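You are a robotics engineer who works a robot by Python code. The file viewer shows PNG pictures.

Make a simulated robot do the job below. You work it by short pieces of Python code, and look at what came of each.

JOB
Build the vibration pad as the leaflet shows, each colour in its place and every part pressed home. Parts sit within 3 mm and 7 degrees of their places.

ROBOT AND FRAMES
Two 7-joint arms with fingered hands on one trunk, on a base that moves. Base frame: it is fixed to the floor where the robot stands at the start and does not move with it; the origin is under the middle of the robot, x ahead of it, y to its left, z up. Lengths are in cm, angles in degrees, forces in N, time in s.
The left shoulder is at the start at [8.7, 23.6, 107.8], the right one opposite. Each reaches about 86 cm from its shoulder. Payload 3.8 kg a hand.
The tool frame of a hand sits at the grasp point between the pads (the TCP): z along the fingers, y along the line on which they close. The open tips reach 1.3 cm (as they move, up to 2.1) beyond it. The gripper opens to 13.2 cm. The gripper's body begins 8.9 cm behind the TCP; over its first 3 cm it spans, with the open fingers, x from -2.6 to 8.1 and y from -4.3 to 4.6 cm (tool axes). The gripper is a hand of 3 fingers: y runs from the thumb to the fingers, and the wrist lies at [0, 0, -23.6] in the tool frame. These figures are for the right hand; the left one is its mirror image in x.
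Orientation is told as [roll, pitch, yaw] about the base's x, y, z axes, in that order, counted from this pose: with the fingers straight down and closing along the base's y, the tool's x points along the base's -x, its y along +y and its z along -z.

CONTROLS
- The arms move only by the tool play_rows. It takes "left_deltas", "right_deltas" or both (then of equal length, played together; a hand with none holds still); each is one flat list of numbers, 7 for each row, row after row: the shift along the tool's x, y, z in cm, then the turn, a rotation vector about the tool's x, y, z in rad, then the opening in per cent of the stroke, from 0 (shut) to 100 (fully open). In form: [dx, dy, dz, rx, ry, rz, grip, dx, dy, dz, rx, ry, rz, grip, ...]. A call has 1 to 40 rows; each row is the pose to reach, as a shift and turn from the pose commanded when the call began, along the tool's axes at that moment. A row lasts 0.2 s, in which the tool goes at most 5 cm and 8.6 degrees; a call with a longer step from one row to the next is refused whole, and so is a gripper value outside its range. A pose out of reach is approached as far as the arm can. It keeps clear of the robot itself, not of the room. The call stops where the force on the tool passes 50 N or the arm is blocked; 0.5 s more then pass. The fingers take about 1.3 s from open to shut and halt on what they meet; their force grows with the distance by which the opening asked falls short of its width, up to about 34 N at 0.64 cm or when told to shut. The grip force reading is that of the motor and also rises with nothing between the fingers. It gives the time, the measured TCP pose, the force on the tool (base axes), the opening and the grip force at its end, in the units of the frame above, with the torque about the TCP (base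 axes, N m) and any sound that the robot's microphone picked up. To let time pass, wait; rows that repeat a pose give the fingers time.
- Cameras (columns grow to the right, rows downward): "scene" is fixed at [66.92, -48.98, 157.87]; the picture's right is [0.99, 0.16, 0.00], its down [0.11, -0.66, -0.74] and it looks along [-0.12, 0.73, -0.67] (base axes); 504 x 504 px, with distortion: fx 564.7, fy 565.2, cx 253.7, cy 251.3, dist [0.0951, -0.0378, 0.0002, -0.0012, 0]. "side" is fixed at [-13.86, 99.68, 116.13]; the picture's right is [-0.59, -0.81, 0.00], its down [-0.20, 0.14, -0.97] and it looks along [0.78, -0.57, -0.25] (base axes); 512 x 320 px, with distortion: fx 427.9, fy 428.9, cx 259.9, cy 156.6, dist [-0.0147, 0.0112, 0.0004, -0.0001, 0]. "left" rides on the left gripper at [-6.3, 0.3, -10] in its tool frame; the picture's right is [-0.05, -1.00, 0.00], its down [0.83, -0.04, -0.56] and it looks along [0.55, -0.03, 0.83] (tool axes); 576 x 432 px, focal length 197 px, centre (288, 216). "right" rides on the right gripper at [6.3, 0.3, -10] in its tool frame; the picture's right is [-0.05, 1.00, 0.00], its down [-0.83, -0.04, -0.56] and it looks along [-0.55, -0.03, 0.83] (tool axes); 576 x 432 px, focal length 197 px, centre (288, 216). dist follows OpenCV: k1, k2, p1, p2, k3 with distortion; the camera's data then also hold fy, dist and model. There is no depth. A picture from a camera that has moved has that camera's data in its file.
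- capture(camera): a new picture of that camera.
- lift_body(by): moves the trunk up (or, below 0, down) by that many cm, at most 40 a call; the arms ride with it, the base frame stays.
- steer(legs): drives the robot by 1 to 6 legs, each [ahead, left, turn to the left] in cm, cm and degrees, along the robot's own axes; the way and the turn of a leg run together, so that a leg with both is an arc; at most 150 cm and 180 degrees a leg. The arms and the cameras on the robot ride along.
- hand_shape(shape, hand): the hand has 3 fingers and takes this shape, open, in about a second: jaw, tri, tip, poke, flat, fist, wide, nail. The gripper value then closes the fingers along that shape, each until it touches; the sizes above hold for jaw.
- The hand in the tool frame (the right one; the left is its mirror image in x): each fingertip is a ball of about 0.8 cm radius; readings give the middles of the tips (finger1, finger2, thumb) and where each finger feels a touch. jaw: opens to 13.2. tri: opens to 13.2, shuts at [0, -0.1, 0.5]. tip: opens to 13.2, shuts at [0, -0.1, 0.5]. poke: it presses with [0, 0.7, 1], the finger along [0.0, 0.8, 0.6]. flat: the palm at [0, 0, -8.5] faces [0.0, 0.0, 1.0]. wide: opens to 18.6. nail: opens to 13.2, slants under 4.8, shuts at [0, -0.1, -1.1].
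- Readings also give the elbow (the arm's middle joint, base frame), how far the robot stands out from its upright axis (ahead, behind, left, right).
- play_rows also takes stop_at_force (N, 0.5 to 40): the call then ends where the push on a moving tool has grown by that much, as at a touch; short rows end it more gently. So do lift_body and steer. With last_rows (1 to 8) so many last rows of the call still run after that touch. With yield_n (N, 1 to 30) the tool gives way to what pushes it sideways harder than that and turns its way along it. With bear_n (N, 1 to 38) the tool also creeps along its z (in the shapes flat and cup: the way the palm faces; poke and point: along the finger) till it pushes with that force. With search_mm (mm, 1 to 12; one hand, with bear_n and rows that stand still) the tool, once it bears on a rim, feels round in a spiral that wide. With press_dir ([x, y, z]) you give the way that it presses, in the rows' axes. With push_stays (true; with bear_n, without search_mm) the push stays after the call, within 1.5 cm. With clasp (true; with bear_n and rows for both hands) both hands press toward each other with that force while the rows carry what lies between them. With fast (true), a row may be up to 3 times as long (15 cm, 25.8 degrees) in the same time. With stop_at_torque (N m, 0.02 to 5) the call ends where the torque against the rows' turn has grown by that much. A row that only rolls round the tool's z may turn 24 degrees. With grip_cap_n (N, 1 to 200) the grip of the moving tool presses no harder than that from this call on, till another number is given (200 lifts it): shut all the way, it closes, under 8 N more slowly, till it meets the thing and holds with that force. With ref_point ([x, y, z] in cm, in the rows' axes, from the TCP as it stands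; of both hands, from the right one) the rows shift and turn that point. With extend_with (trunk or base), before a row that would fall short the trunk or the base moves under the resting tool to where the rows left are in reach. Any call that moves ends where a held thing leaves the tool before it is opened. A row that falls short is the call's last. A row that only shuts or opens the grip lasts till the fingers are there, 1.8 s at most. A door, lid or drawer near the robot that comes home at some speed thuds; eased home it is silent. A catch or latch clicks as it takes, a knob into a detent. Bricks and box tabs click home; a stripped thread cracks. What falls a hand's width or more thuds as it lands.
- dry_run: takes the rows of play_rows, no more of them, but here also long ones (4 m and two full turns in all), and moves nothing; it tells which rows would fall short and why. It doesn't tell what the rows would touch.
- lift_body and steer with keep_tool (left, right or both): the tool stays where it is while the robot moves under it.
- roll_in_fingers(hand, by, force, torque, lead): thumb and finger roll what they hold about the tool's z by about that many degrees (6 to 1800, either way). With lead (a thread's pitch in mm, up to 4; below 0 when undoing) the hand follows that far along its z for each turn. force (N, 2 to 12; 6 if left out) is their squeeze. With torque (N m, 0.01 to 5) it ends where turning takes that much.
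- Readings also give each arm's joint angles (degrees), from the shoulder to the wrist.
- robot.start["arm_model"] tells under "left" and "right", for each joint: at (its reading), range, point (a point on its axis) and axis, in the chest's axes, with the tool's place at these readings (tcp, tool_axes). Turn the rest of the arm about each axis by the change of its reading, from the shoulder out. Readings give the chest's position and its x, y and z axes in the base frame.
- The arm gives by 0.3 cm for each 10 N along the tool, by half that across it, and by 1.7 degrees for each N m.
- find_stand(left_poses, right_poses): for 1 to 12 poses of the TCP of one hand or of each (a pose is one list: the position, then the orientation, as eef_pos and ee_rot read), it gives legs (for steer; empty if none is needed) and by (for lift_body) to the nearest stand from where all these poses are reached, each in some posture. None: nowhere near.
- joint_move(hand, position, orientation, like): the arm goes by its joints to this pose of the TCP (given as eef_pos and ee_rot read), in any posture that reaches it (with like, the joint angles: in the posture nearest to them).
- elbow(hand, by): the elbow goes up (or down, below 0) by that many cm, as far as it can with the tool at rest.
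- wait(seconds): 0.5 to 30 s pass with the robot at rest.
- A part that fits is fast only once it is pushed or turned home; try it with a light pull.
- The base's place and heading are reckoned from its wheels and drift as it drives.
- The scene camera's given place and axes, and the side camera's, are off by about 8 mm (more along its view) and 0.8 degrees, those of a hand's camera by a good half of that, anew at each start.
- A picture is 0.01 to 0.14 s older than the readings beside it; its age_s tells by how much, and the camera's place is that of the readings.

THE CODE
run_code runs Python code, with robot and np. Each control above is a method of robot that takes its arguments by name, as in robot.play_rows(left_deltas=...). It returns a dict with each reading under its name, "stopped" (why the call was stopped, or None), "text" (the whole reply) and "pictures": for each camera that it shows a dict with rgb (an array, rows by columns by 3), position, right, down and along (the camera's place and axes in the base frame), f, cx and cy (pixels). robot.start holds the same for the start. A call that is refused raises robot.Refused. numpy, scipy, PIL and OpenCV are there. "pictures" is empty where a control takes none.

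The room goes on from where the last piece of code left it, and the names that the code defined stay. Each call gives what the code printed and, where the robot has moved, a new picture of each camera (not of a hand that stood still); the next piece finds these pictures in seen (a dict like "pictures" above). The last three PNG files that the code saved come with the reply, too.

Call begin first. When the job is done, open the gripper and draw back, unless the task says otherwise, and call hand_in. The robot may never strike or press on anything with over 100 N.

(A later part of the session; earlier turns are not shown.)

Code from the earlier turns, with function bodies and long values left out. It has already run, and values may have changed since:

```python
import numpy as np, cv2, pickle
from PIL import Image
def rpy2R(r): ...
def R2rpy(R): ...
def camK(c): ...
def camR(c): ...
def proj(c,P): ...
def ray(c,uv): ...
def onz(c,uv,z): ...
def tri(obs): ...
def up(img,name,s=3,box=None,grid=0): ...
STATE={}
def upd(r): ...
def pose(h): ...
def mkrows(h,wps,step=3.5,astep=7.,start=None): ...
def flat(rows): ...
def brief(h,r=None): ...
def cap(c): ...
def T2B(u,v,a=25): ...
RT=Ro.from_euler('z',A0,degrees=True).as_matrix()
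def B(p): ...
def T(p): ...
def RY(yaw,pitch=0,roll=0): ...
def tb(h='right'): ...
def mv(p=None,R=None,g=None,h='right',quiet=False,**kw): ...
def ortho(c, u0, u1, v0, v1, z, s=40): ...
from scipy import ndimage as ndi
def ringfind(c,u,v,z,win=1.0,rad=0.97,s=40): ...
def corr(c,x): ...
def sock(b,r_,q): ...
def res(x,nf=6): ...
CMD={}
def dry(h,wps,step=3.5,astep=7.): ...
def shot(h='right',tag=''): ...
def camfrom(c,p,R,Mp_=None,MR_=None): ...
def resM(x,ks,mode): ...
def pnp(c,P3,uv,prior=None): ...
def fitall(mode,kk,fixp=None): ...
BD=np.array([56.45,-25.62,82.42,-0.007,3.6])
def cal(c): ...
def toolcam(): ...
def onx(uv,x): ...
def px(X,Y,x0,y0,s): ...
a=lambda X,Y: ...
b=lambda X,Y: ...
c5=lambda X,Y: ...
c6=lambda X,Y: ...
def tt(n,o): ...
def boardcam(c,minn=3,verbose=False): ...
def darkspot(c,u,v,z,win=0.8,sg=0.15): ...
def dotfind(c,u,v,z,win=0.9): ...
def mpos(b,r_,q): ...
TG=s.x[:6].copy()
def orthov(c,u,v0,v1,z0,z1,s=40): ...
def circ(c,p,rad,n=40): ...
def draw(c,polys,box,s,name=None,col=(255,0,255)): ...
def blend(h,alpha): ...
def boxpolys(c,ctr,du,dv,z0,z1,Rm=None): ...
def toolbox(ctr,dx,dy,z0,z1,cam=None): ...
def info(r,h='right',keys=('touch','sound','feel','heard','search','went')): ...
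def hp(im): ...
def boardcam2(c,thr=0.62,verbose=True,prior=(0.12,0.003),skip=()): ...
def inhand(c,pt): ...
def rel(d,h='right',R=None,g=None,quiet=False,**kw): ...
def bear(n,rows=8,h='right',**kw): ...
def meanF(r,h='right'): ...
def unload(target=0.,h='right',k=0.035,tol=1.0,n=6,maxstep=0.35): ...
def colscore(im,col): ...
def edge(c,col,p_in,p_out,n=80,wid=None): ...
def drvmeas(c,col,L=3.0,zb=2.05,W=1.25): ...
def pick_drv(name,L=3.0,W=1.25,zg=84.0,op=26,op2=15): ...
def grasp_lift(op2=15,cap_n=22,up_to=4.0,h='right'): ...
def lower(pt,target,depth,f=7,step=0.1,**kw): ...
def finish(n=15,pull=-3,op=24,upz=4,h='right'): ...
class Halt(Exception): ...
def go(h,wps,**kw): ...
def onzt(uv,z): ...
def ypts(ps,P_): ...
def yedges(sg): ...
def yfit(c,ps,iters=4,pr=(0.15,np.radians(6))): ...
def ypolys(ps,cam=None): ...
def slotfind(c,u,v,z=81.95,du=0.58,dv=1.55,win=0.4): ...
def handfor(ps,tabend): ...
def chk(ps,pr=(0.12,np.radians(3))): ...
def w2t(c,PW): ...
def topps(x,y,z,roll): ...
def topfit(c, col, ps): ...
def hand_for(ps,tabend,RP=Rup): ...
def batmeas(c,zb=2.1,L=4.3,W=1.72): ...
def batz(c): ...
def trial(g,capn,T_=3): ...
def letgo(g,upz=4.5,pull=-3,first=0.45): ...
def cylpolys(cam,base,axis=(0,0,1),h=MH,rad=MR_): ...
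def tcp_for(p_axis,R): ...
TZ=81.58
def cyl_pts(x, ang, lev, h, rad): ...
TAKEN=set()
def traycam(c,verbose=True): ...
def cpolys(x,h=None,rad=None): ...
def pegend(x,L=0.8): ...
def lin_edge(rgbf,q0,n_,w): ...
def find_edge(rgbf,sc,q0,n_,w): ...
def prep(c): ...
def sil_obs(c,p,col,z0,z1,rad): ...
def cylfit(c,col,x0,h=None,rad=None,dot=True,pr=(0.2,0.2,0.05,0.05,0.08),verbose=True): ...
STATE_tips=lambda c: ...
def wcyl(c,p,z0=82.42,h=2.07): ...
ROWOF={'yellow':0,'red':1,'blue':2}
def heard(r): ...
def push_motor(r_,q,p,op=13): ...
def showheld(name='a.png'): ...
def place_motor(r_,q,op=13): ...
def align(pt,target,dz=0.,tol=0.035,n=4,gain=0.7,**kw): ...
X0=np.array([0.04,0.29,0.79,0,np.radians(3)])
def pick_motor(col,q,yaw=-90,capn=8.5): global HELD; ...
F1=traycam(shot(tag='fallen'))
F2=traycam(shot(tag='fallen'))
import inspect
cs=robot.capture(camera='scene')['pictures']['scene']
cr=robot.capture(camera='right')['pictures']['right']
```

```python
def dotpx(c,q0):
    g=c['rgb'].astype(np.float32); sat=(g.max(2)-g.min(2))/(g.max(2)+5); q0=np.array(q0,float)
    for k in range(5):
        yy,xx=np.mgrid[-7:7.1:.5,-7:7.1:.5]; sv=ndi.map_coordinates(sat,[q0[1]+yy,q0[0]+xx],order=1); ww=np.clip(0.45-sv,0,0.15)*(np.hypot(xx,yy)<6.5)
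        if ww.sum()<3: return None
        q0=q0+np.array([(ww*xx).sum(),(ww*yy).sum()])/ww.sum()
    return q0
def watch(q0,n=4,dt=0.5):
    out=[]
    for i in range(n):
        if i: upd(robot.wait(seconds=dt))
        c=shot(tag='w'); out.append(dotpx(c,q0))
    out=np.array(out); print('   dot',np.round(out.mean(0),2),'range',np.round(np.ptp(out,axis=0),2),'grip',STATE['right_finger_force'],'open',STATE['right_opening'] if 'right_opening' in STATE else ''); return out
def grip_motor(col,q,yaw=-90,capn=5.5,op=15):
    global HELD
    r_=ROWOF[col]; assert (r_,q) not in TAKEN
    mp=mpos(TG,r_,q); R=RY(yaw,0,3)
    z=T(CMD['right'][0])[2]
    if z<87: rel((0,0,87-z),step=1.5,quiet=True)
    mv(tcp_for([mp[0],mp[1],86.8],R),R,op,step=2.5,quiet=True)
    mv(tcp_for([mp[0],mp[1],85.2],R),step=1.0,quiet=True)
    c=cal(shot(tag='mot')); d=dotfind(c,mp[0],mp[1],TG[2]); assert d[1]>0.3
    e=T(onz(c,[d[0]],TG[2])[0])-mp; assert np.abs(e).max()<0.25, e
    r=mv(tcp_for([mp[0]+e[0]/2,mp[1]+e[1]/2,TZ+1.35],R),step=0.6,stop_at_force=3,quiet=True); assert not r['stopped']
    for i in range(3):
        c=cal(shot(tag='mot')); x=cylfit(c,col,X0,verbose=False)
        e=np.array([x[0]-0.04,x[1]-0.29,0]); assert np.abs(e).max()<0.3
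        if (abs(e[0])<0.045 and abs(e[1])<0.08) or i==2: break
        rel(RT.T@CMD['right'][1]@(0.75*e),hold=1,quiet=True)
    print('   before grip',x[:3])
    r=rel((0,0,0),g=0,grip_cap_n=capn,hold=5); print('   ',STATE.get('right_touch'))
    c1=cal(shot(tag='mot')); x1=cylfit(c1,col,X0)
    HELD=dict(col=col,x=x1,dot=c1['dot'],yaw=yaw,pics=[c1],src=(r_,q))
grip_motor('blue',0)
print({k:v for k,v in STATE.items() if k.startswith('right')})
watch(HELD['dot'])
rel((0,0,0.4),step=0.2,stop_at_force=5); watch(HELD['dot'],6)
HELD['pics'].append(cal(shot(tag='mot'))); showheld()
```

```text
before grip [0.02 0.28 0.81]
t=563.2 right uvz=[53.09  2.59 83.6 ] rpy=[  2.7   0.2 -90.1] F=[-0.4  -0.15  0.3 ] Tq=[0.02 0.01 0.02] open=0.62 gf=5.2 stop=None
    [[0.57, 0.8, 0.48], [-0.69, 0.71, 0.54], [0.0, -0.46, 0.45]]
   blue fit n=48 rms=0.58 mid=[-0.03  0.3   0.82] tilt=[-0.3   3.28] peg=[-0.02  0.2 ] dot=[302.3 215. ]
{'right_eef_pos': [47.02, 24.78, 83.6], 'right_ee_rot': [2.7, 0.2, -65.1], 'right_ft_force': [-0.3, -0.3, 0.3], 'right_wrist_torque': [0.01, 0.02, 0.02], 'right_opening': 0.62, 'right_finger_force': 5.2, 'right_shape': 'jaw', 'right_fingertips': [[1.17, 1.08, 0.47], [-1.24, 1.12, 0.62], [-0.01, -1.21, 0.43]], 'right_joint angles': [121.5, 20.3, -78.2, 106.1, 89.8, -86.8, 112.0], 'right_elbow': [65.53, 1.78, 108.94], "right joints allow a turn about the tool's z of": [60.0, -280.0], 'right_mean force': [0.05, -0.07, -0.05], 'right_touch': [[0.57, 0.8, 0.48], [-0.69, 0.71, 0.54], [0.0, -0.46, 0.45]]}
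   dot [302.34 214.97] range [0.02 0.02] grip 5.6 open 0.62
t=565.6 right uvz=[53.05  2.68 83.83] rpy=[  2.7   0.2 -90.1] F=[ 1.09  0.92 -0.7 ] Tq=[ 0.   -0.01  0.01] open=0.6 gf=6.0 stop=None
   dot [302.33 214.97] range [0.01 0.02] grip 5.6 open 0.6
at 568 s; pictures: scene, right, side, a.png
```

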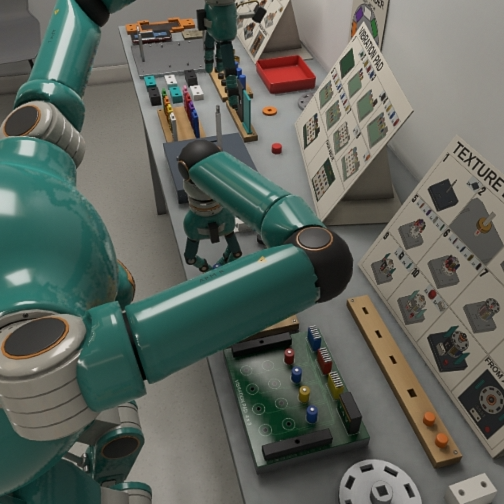

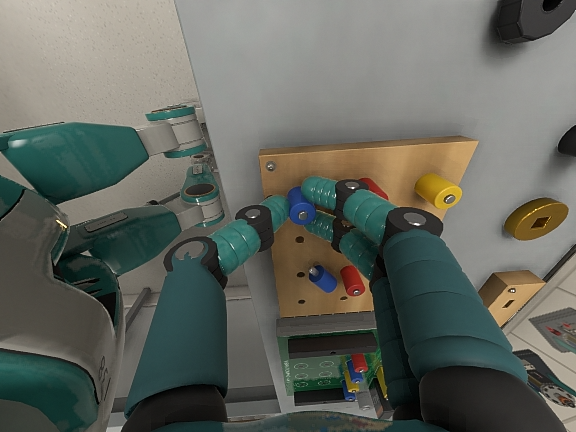

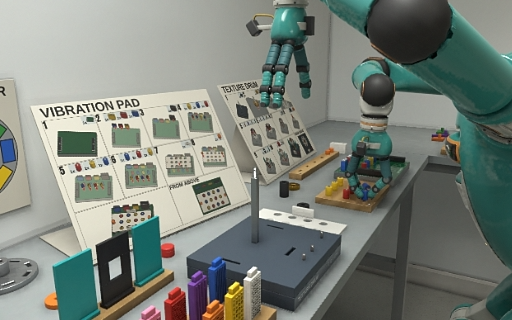

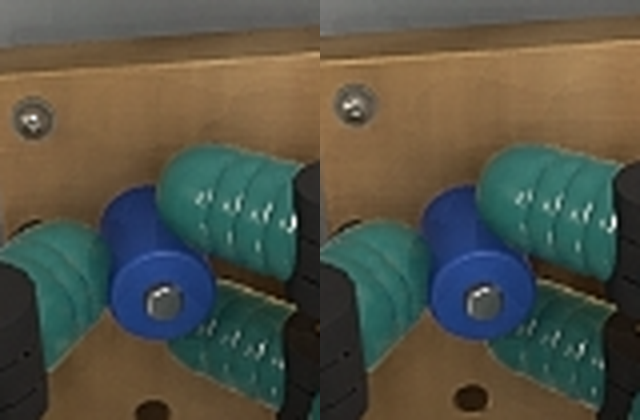

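```python
def chk(tol=1.2):
    d=dotpx(shot(tag='w'),HELD['dot']); 
    if d is None or np.abs(d-HELD['dot']).max()>tol: raise Halt(f'motor moved in the grip {d} {HELD["dot"]}')
    return np.round(d-HELD['dot'],2)
r=rel((0,0,1.1),step=0.3,stop_at_force=5); watch(HELD['dot'],4)
r=rel((1.0,-0.6,0.0),step=0.5); print(chk())
r=rel((0,0,2.3),step=0.6); print(chk())
c=cal(shot(tag='mot')); HELD['x']=cylfit(c,'blue',HELD['x'],pr=(.2,.2,.03,.015,.05)); HELD['pics'].append(c)
showheld()
```

```text
t=569.3 right uvz=[53.12  2.61 84.89] rpy=[  2.7   0.2 -90.1] F=[-0.99  0.24 -1.1 ] Tq=[ 0.04  0.03 -0.02] open=0.6 gf=5.8 stop=None
   dot [302.36 214.95] range [0.01 0.03] grip 5.8 open 0.6
t=571.7 right uvz=[54.11  1.99 84.96] rpy=[  2.7   0.2 -90.1] F=[ 0.48  0.55 -0.2 ] Tq=[-0.   -0.01  0.01] open=0.6 gf=5.4 stop=None
[ 0.06 -0.04]
t=572.9 right uvz=[54.14  2.1  87.26] rpy=[  2.7   0.2 -90.1] F=[0.18 0.14 0.4 ] Tq=[-0.   -0.01  0.01] open=0.6 gf=5.2 stop=None
[0.09 0.17]
   blue fit n=48 rms=0.63 mid=[-0.03  0.3   0.83] tilt=[-0.47  3.27] peg=[-0.02  0.2 ] dot=[302.4 215.1]
at 573 s; pictures: scene, right, side, a.png
```

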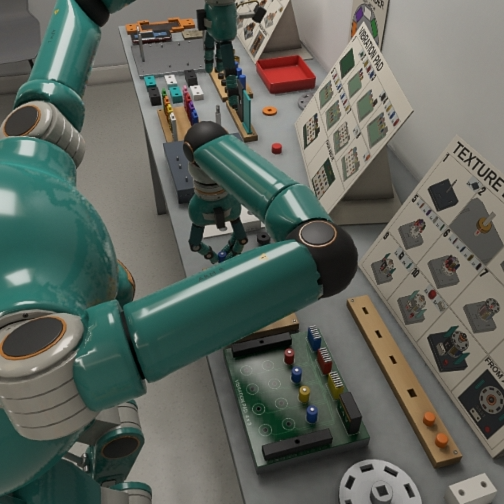

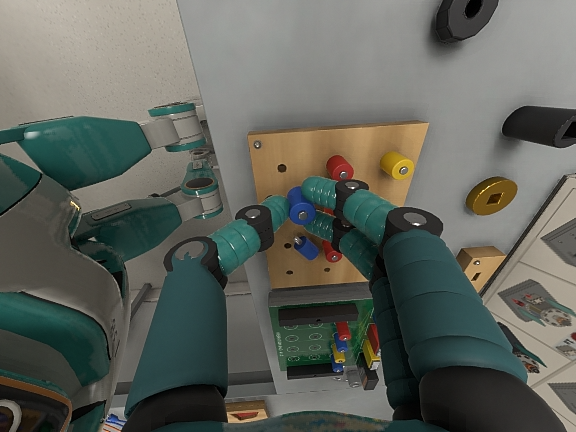

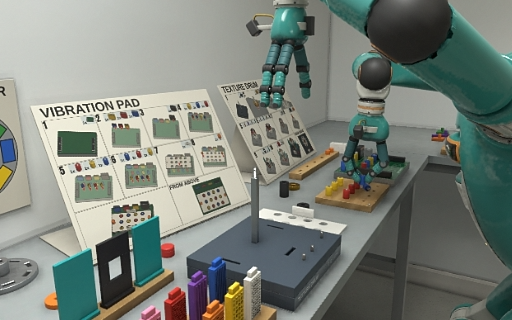

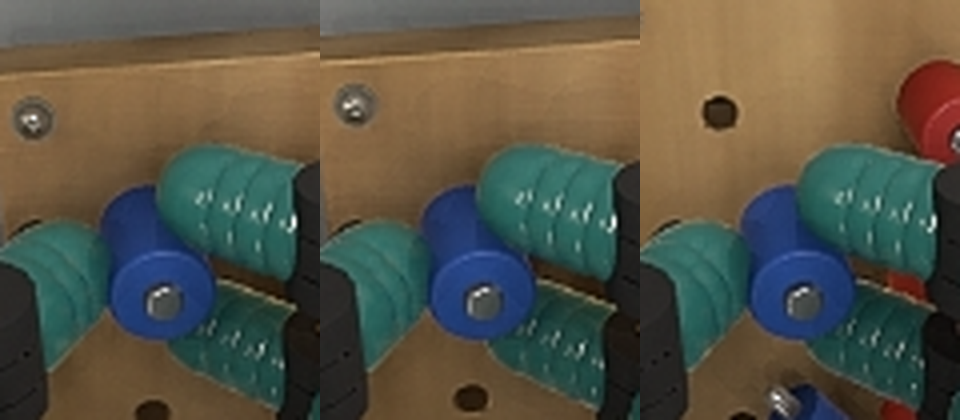

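```python
def carry(p,R=None,leg=5.0,step=0.8):
    p0=T(CMD['right'][0]); p=np.array(p,float); n=max(1,int(np.ceil(np.linalg.norm(p-p0)/leg))); out=[]
    for i in range(1,n+1):
        mv(p0+(p-p0)*i/n,R if i==n else None,step=step,astep=2.0,quiet=True); out.append(chk().tolist())
    print('   carry drift',out)
def to_mouth(r_,q,zc=87.3):
    col,x=HELD['col'],HELD['x'].copy(); tg=sock(BD,r_,q); x[3]+=np.radians(1.2); x[0]-=0.015; pe=pegend(x)
    R=RY(HELD['yaw'],float(np.clip(np.degrees(x[3]),-4,4)),float(np.clip(np.degrees(x[4]),0,5)))
    z=T(CMD['right'][0])[2]
    if z<zc-.1: rel((0,0,zc-z),step=0.6,quiet=True); chk()
    pt=np.array([tg[0],tg[1],82.95])-RT.T@R@pe
    carry((pt[0],pt[1],zc),R)
    r=mv(pt,step=0.5,stop_at_force=3,quiet=True); assert not r['stopped']
    c=cal(shot(tag='mot')); x2=cylfit(c,col,HELD['x'],pr=(.2,.2,.02,.008,.03)); chk()
    c,p=align(pe,tg,dz=-0.08,tol=0.06,n=3)
    c,p=lower(pe,tg,p[2]-81.7,f=3,step=0.07); HELD['pics'].append(c); HELD['tg']=tg; HELD['pe']=pe; HELD['p']=p
    print('   dot shift',chk(2.0))
    if p[2]>82.38 or np.abs(p[:2]-tg[:2]).max()>0.12: raise Halt('pin not in the mouth')
try: to_mouth(1,0); TAKEN.add((2,0))
finally: showheld()
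```

```text
carry drift [[0.06, 0.18], [0.07, 0.03], [0.05, 0.09], [0.03, 0.1], [0.09, 0.08]]
   blue fit n=48 rms=0.54 mid=[-0.02  0.29  0.83] tilt=[-0.58  1.36] peg=[0.   0.24] dot=[301.4 214.7]
patches [5, 6, 7, 8, 10, 11, 16, 19, 20] rms 0.1 tcp(vis) [ 56.17 -20.2   85.71] rpy [  3.4    0.5  -89.97] vis-read [0.04 0.07 0.08]
   at [ 56.53 -20.25  83.05] err [-0.04  0.03]
t=585.2 right uvz=[ 56.06 -20.23  84.91] rpy=[  3.3   0.5 -90. ] F=[-0.39 -0.37  0.4 ] Tq=[ 0.01 -0.04 -0.03] open=0.58 gf=5.2 stop=stopped in row 14 (right hand): the force on the tool changed by as much as was asked; the commanded pose now lies on the row's line, as far along as the tool got
   now [ 56.5  -20.2   82.26] err [-0.02 -0.02]
   dot shift [ 0.23 -0.1 ]
at 585 s; pictures: scene, right, side, a.png
```

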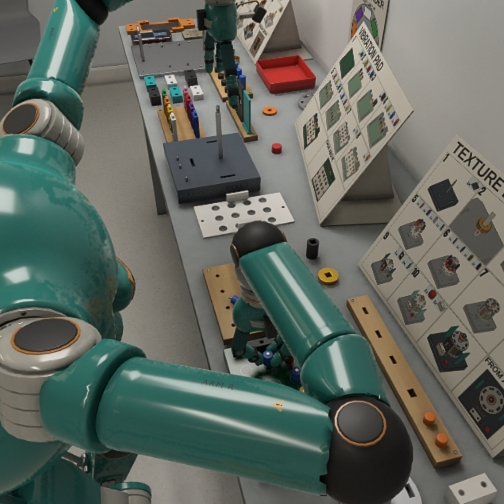

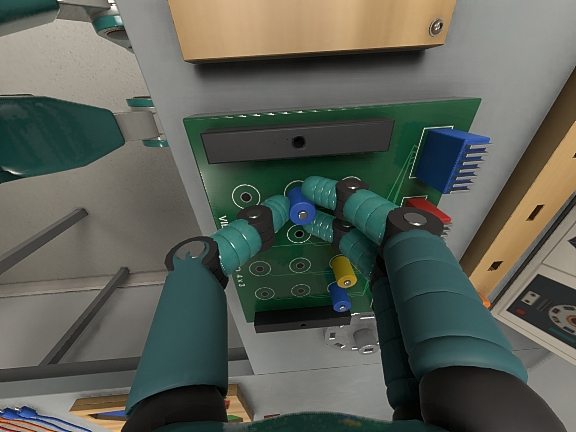

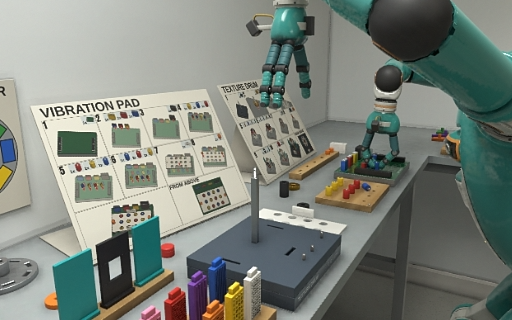

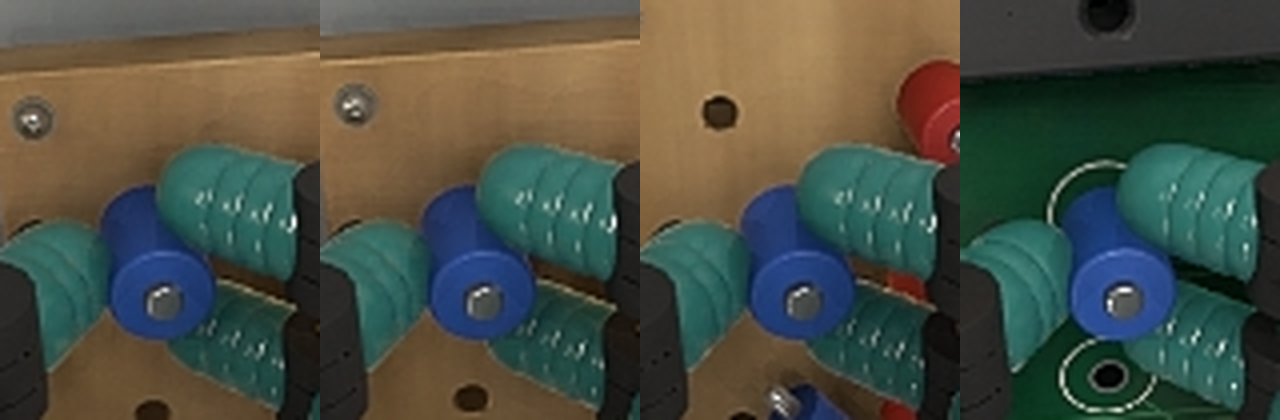

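```python
def seat(r_,q,op=10,capn=9):
    rel((0,0,0),g=0,grip_cap_n=capn,hold=3,quiet=True)
    c=boardcam2(shot(tag='mot'),verbose=False); p=inhand(c,HELD['pe']); print('   grip',STATE['right_finger_force'],p,dotpx(c,HELD['dot'])-HELD['dot'])
    push_motor(r_,q,p,op)
try: seat(1,0)
finally: showheld()
```

```text
grip 8.9 [ 56.5  -20.2   82.27] [ 0.52 -0.08]
   >> ['heard: snap']
t=590.1 right uvz=[ 56.17 -20.2   83.99] rpy=[  3.3   0.5 -90.1] F=[-0.85 -1.81  9.6 ] Tq=[-0.01  0.02  0.02] open=0.57 gf=9.3 stop=None
   pin end [ 56.48 -20.21  81.39]
   unload: z 84.02 F [ 0.22  0.15 -1.36] []
   unload: z 84.04 F [ 0.08 -0.05 -2.44] []
   pull [ 0.08 -0.05 -2.44] rose 0.0
   unload: z 84.04 F [-0.3  -0.27 -0.3 ] []
t=598.0 right uvz=[ 56.1  -20.3   87.69] rpy=[  3.4   0.6 -90.1] F=[-0.04 -0.09 -0.4 ] Tq=[-0.    0.02  0.01] open=1.3 gf=0.1 stop=None
   top offset [-0.02  0.02]
at 598 s; pictures: scene, right, side, a.png
```

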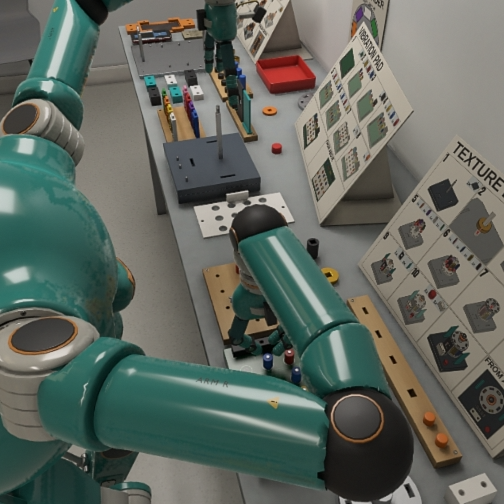

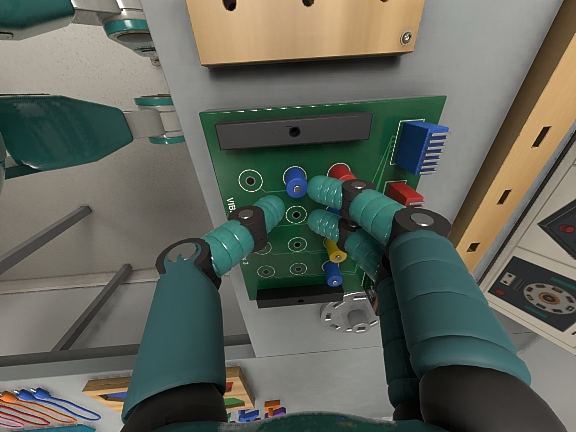

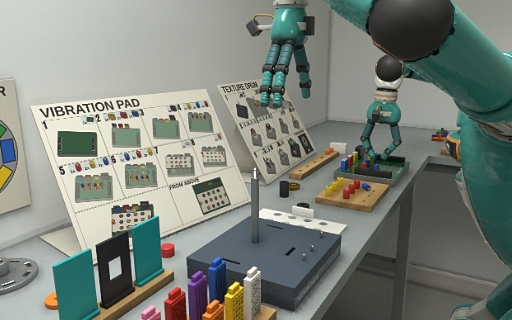

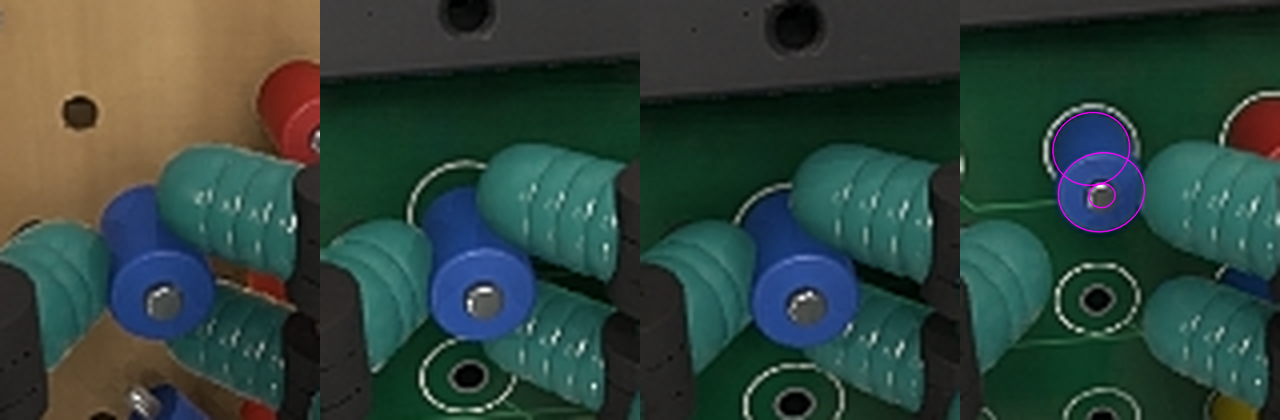

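```python
def lift_motor():
    assert all(t is not None for t in STATE['right_touch'])
    r=rel((0,0,0.4),step=0.2,stop_at_force=5,quiet=True); assert not r['stopped']
    o=watch(HELD['dot'],3)
    if np.ptp(o,axis=0).max()>0.3: raise Halt('jitter')
    r=rel((0,0,1.1),step=0.3,stop_at_force=5,quiet=True); assert not r['stopped']
    c=cal(shot(tag='mot')); HELD['x']=cylfit(c,HELD['col'],HELD['x'],pr=(.2,.2,.03,.015,.05)); HELD['pics'].append(c); print('   ',chk(1.5)); HELD['dot']=dotpx(c,HELD['dot'])
    TAKEN.add(HELD['src'])
try:
    grip_motor('yellow',2); lift_motor(); to_mouth(1,1); seat(1,1)
finally: showheld()
```

```text
before grip [0.03 0.29 0.79]
t=604.3 right uvz=[61.84 -5.79 83.34] rpy=[  3.2   0.4 -90.1] F=[ 0.22  0.23 -0.7 ] Tq=[-0.05  0.   -0.03] open=0.63 gf=5.6 stop=None
    [[0.72, 0.72, 0.44], [-0.67, 0.67, 0.33], [0.01, -0.67, 0.41]]
   yellow fit n=49 rms=0.49 mid=[-0.01  0.25  0.78] tilt=[-0.44  3.01] peg=[0.   0.16] dot=[301.4 215.1]
   dot [301.37 215.07] range [0.   0.02] grip 5.4 open 0.63
   yellow fit n=49 rms=0.40 mid=[-0.    0.25  0.77] tilt=[-0.65  3.15] peg=[0.02 0.15] dot=[301.3 215.1]
    [-0.04 -0.01]
   carry drift [[0.02, 0.0], [0.04, -0.02], [0.05, -0.02], [0.21, 0.07]]
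   yellow fit n=49 rms=0.47 mid=[-0.01  0.25  0.76] tilt=[-0.92  3.87] peg=[0.02 0.13] dot=[301.6 215.1]
patches [7, 8, 9, 11, 16, 17, 18, 20, 21] rms 0.05 tcp(vis) [ 56.27 -23.79  85.66] rpy [  3.17   0.43 -89.89] vis-read [0.01 0.   0.02]
   at [ 56.56 -23.8   83.06] err [-0.1  -0.02]
   at [ 56.45 -23.77  82.92] err [ 0.01 -0.05]
t=620.1 right uvz=[ 56.11 -23.78  84.82] rpy=[  3.2   0.4 -90. ] F=[ 1.05 -0.82  0.8 ] Tq=[-0.03 -0.01  0.03] open=0.64 gf=5.5 stop=stopped in row 14 (right hand): the force on the tool changed by as much as was asked; the commanded pose now lies on the row's line, as far along as the tool got
   now [ 56.47 -23.77  82.2 ] err [-0.01 -0.05]
   dot shift [ 0.62 -0.16]
   grip 8.9 [ 56.48 -23.78  82.2 ] [0.56 0.06]
   >> ['heard: snap']
t=624.8 right uvz=[ 56.03 -23.87  83.9 ] rpy=[  3.4   0.5 -90.1] F=[ 0.27 -1.56  9.9 ] Tq=[-0.02 -0.02 -0.01] open=0.67 gf=9.2 stop=None
   pin end [ 56.45 -23.79  81.36]
   unload: z 83.98 F [ 0.14 -0.22 -1.38] []
   unload: z 83.98 F [ 0.47 -0.09 -1.58] []
   unload: z 83.99 F [ 0.18 -0.11 -2.72] []
   pull [ 0.18 -0.11 -2.72] rose 0.03
   unload: z 83.98 F [-0.35 -0.01 -1.07] []
t=633.6 right uvz=[ 56.1  -23.86  87.55] rpy=[  3.2   0.5 -90. ] F=[-0.15  0.62  0.  ] Tq=[-0.   -0.03 -0.03] open=1.24 gf=0.1 stop=None
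   top offset [-0.02  0.05]
at 634 s; pictures: scene, right, side, a.png
```

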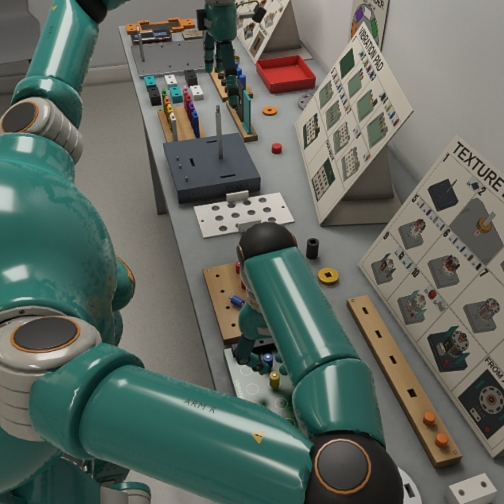

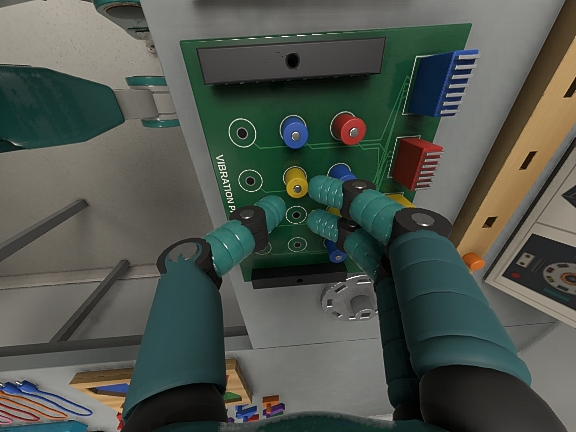

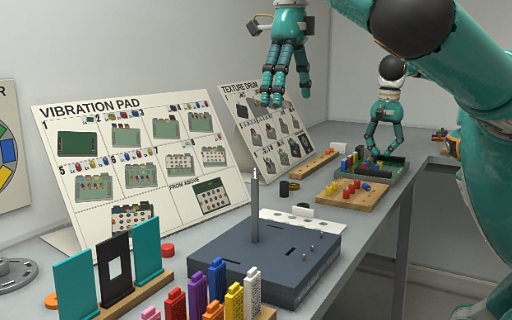

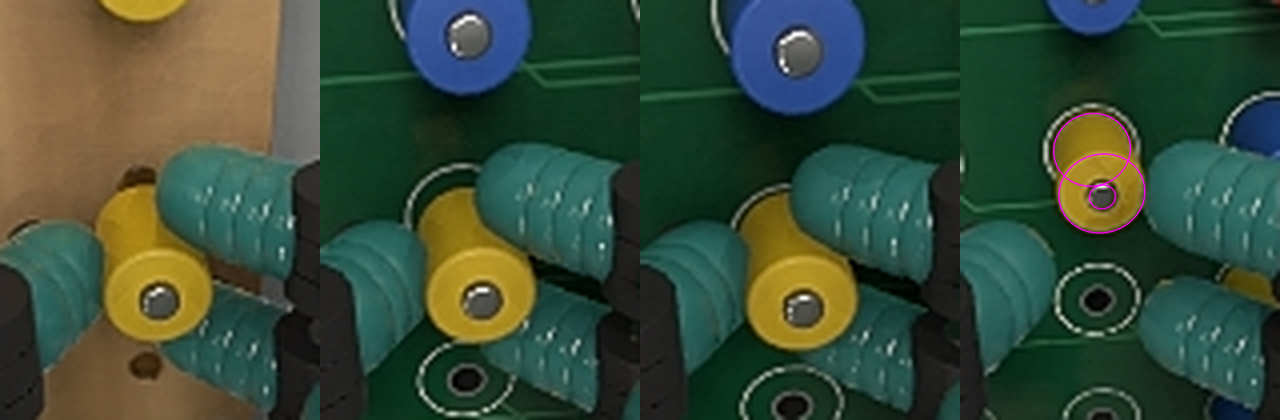

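```python
try:
    grip_motor('red',1); lift_motor(); to_mouth(1,2); seat(1,2)
finally: showheld()
```

```text
before grip [0.08 0.28 0.82]
t=639.8 right uvz=[57.55 -1.6  83.34] rpy=[  3.    0.4 -90. ] F=[ 1.52 -0.05 -0.7 ] Tq=[-0.02  0.01  0.02] open=0.87 gf=4.8 stop=None
    [[0.66, 0.68, 0.52], [-0.57, 0.72, 0.47], [0.01, -0.56, 0.49]]
   red fit n=50 rms=0.34 mid=[0.01 0.23 0.8 ] tilt=[-0.41  2.16] peg=[0.03 0.16] dot=[300.9 214.7]
   dot [301.2  214.35] range [0.01 0.04] grip 5.5 open 0.85
   red fit n=46 rms=0.33 mid=[0.02 0.24 0.8 ] tilt=[-0.33  2.41] peg=[0.03 0.16] dot=[301.2 214.4]
    [ 0.34 -0.33]
   carry drift [[0.03, -0.06], [0.01, -0.06], [0.02, -0.05], [-0.0, -0.05], [0.01, -0.02], [-0.02, 0.04]]
   red fit n=49 rms=0.53 mid=[0.04 0.24 0.78] tilt=[-1.44  2.69] peg=[0.09 0.15] dot=[301.2 214.4]
patches [6, 8, 9, 10, 16, 17, 18, 19, 20, 21] rms 0.05 tcp(vis) [ 56.22 -27.43  85.72] rpy [  2.52   0.49 -89.91] vis-read [-0.04 -0.01  0.07]
   at [ 56.5  -27.43  83.08] err [-0.06  0.01]
   at [ 56.39 -27.4   82.98] err [ 0.05 -0.02]
t=659.4 right uvz=[ 56.11 -27.39  84.69] rpy=[  2.6   0.5 -90. ] F=[0.48 0.33 0.5 ] Tq=[-0.01 -0.04 -0.03] open=0.86 gf=5.3 stop=stopped in row 15 (right hand): the force on the tool changed by as much as was asked; the commanded pose now lies on the row's line, as far along as the tool got
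   now [ 56.4  -27.37  82.18] err [ 0.04 -0.05]
   dot shift [-0.35  0.07]
   grip 8.8 [ 56.41 -27.38  82.18] [-0.42  0.24]
   >> ['heard: snap']
t=664.2 right uvz=[ 56.12 -27.48  83.82] rpy=[  2.5   0.7 -89.9] F=[-1.16 -0.12  7.1 ] Tq=[-0.02  0.01  0.02] open=0.82 gf=9.3 stop=None
   pin end [ 56.44 -27.35  81.33]
   unload: z 84.01 F [-0.14 -0.04 -1.94] []
   unload: z 84.01 F [-0.09 -0.11 -2.1 ] []
   pull [-0.09 -0.11 -2.1 ] rose 0.17
   unload: z 84.0 F [-0.5  -0.02 -0.38] []
t=671.8 right uvz=[ 56.2  -27.46  87.57] rpy=[  2.4   0.6 -89.8] F=[-0.17 -0.36 -0.5 ] Tq=[ 0.01 -0.02 -0.02] open=1.38 gf=0.1 stop=None
   top offset [0.   0.02]
at 672 s; pictures: scene, right, side, a.png
```

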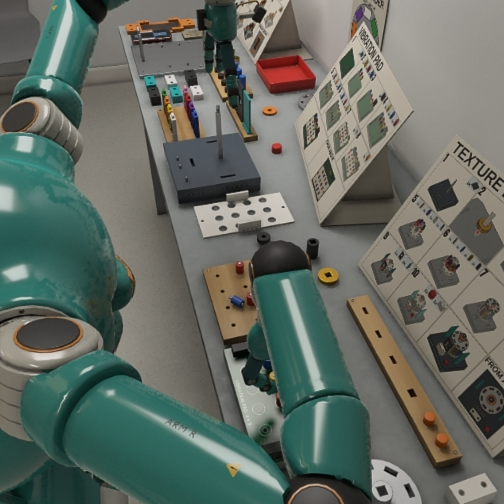

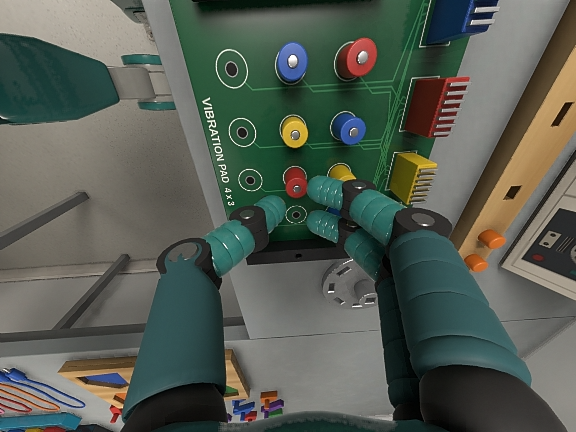

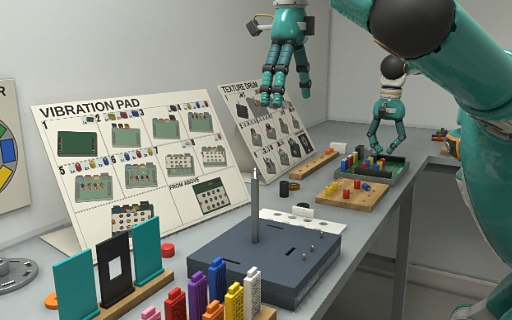

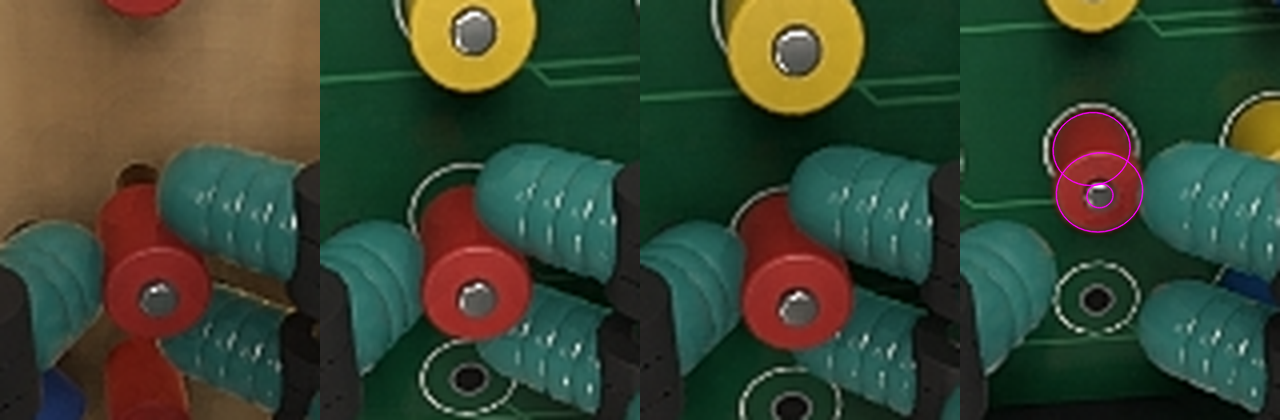

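```python
try:
    grip_motor('yellow',1); lift_motor(); to_mouth(1,3); seat(1,3)
finally: showheld()
```

```text
before grip [0.07 0.32 0.8 ]
t=679.1 right uvz=[61.9  -1.59 83.42] rpy=[  2.9   0.2 -89.9] F=[0.39 0.59 1.4 ] Tq=[ 0.03 -0.04  0.03] open=0.69 gf=4.9 stop=None
    [[0.54, 0.69, 0.48], [-0.74, 0.71, 0.53], [-0.08, -0.59, 0.43]]
   yellow fit n=49 rms=0.36 mid=[-0.03  0.25  0.82] tilt=[0.33 2.65] peg=[-0.04  0.16] dot=[301.2 214.8]
   dot [301.43 215.14] range [0.03 0.01] grip 5.0 open 0.7
   yellow fit n=48 rms=0.53 mid=[-0.04  0.28  0.82] tilt=[-0.01  1.98] peg=[-0.04  0.21] dot=[301.5 215.1]
    [0.22 0.29]
   carry drift [[-0.01, -0.01], [0.01, -0.02], [0.02, -0.01], [0.06, 0.0], [0.42, -0.5], [0.45, -0.47]]
   yellow fit n=49 rms=0.69 mid=[-0.03  0.29  0.82] tilt=[-0.01  2.73] peg=[-0.03  0.2 ] dot=[301.9 214.7]
patches [9, 10, 11, 16, 17, 18, 19, 21, 22] rms 0.04 tcp(vis) [ 56.08 -30.94  85.63] rpy [  1.7    1.18 -89.8 ] vis-read [-0.04  0.02  0.01]
   at [ 56.37 -30.98  82.96] err [ 0.05 -0.04]
t=698.9 right uvz=[ 56.05 -31.02  84.87] rpy=[  1.9   1.1 -89.9] F=[0.65 0.91 1.3 ] Tq=[-0.01 -0.02  0.03] open=0.69 gf=5.5 stop=stopped in row 14 (right hand): the force on the tool changed by as much as was asked; the commanded pose now lies on the row's line, as far along as the tool got
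   now [ 56.43 -30.99  82.31] err [-0.01 -0.03]
   dot shift [ 1.57 -0.15]
   grip 6.0 [ 56.43 -30.99  82.3 ] [0.84 0.05]
   >> ['heard: snap']
t=704.1 right uvz=[ 56.12 -30.97  83.99] rpy=[  2.    1.2 -89.9] F=[-0.31 -1.84  9.8 ] Tq=[-0.07 -0.03  0.  ] open=0.86 gf=9.2 stop=None
   pin end [ 56.4  -30.97  81.39]
   unload: z 84.07 F [ 0.79  1.85 -1.54] []
   unload: z 84.07 F [ 0.03  2.29 -1.52] []
   unload: z 84.08 F [ 0.36  0.9  -2.88] []
   pull [ 0.36  0.9  -2.88] rose 0.04
   unload: z 84.06 F [-0.27  0.27 -0.91] []
t=713.0 right uvz=[ 56.06 -31.02  87.6 ] rpy=[  1.8   1.3 -89.9] F=[ 0.19 -0.53 -0.1 ] Tq=[-0.01 -0.02  0.  ] open=1.35 gf=0.0 stop=None
   top offset [-0.02 -0.02]
at 713 s; pictures: scene, right, side, a.png
```

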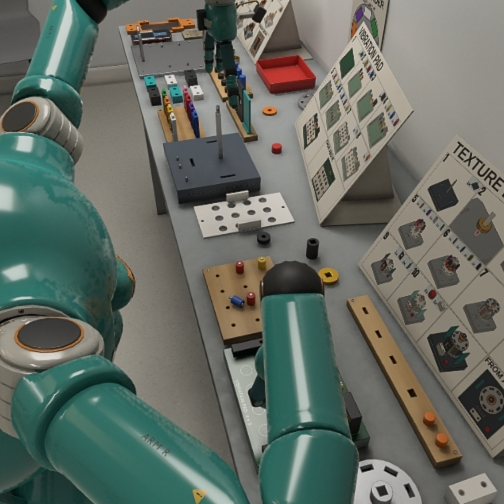

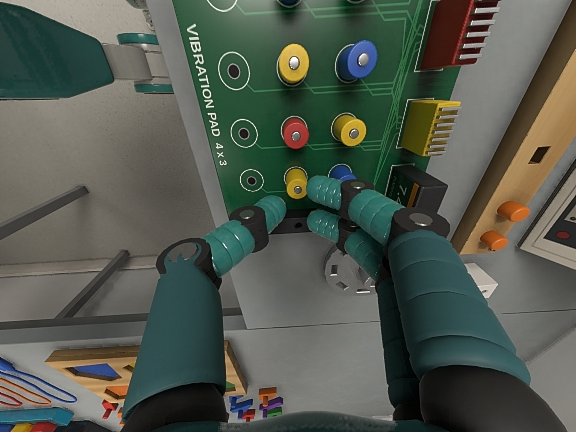

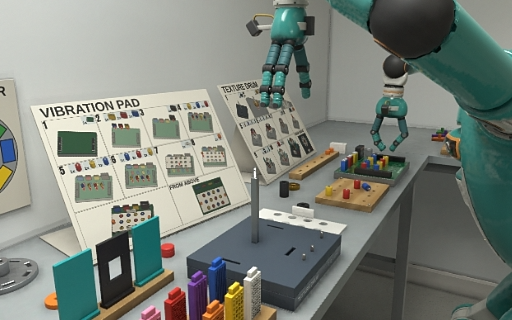

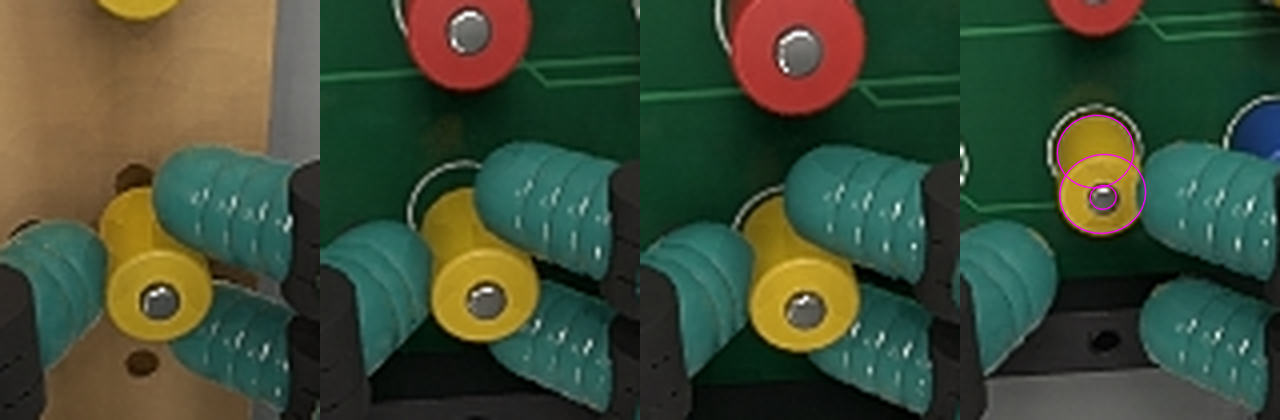

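```python
try:
    grip_motor('yellow',0); lift_motor(); to_mouth(2,0); seat(2,0)
finally: showheld()
```

```text
before grip [0.   0.3  0.82]
t=720.6 right uvz=[61.79  2.72 83.5 ] rpy=[  3.   0. -90.] F=[-0.37  0.62 -1.1 ] Tq=[-0.01 -0.02  0.  ] open=0.8 gf=5.2 stop=None
    [[0.57, 0.72, 0.45], [-0.61, 0.68, 0.49], [0.0, -0.61, 0.35]]
   yellow fit n=48 rms=0.41 mid=[-0.03  0.24  0.82] tilt=[-0.14  2.36] peg=[-0.02  0.17] dot=[301.  215.2]
   dot [301.01 215.2 ] range [0.01 0.01] grip 5.7 open 0.8
   yellow fit n=48 rms=0.43 mid=[-0.03  0.24  0.83] tilt=[-0.43  2.53] peg=[-0.02  0.16] dot=[301.  215.2]
    [ 0.02 -0.01]
stopped in row 4 (right hand): the held thing left the tool; the commanded pose is now the measured one
t=726.3 right uvz=[61.28  1.07 87.32] rpy=[  3.1   0.  -90.1] F=[ 0.16 -0.85  0.4 ] Tq=[-0.03  0.01  0.01] open=0.0 gf=5.0 stop=stopped in row 4 (right hand): the held thing left the tool; the commanded pose is now the measured one
Traceback (most recent call last):
  File "code107", line 2, in <module>
    grip_motor('yellow',0); lift_motor(); to_mouth(2,0); seat(2,0)
                                          ~~~~~~~~^^^^^
  File "code102", line 12, in to_mouth
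    carry((pt[0],pt[1],zc),R)
    ~~~~~^^^^^^^^^^^^^^^^^^^^
  File "code102", line 4, in carry
    mv(p0+(p-p0)*i/n,R if i==n else None,step=step,astep=2.0,quiet=True); out.append(chk().tolist())
    ~~^^^^^^^^^^^^^^^^^^^^^^^^^^^^^^^^^^^^^^^^^^^^^^^^^^^^^^^^^^^^^^^^^^
  File "code40", line 9, in go
    print(r['stopped']); tb(h); raise Halt(r['stopped'])
                                ^^^^^^^^^^^^^^^^^^^^^^^^
Halt: stopped in row 4 (right hand): the held thing left the tool; the commanded pose is now the measured one
at 726 s; pictures: scene, right, side, a.png
```

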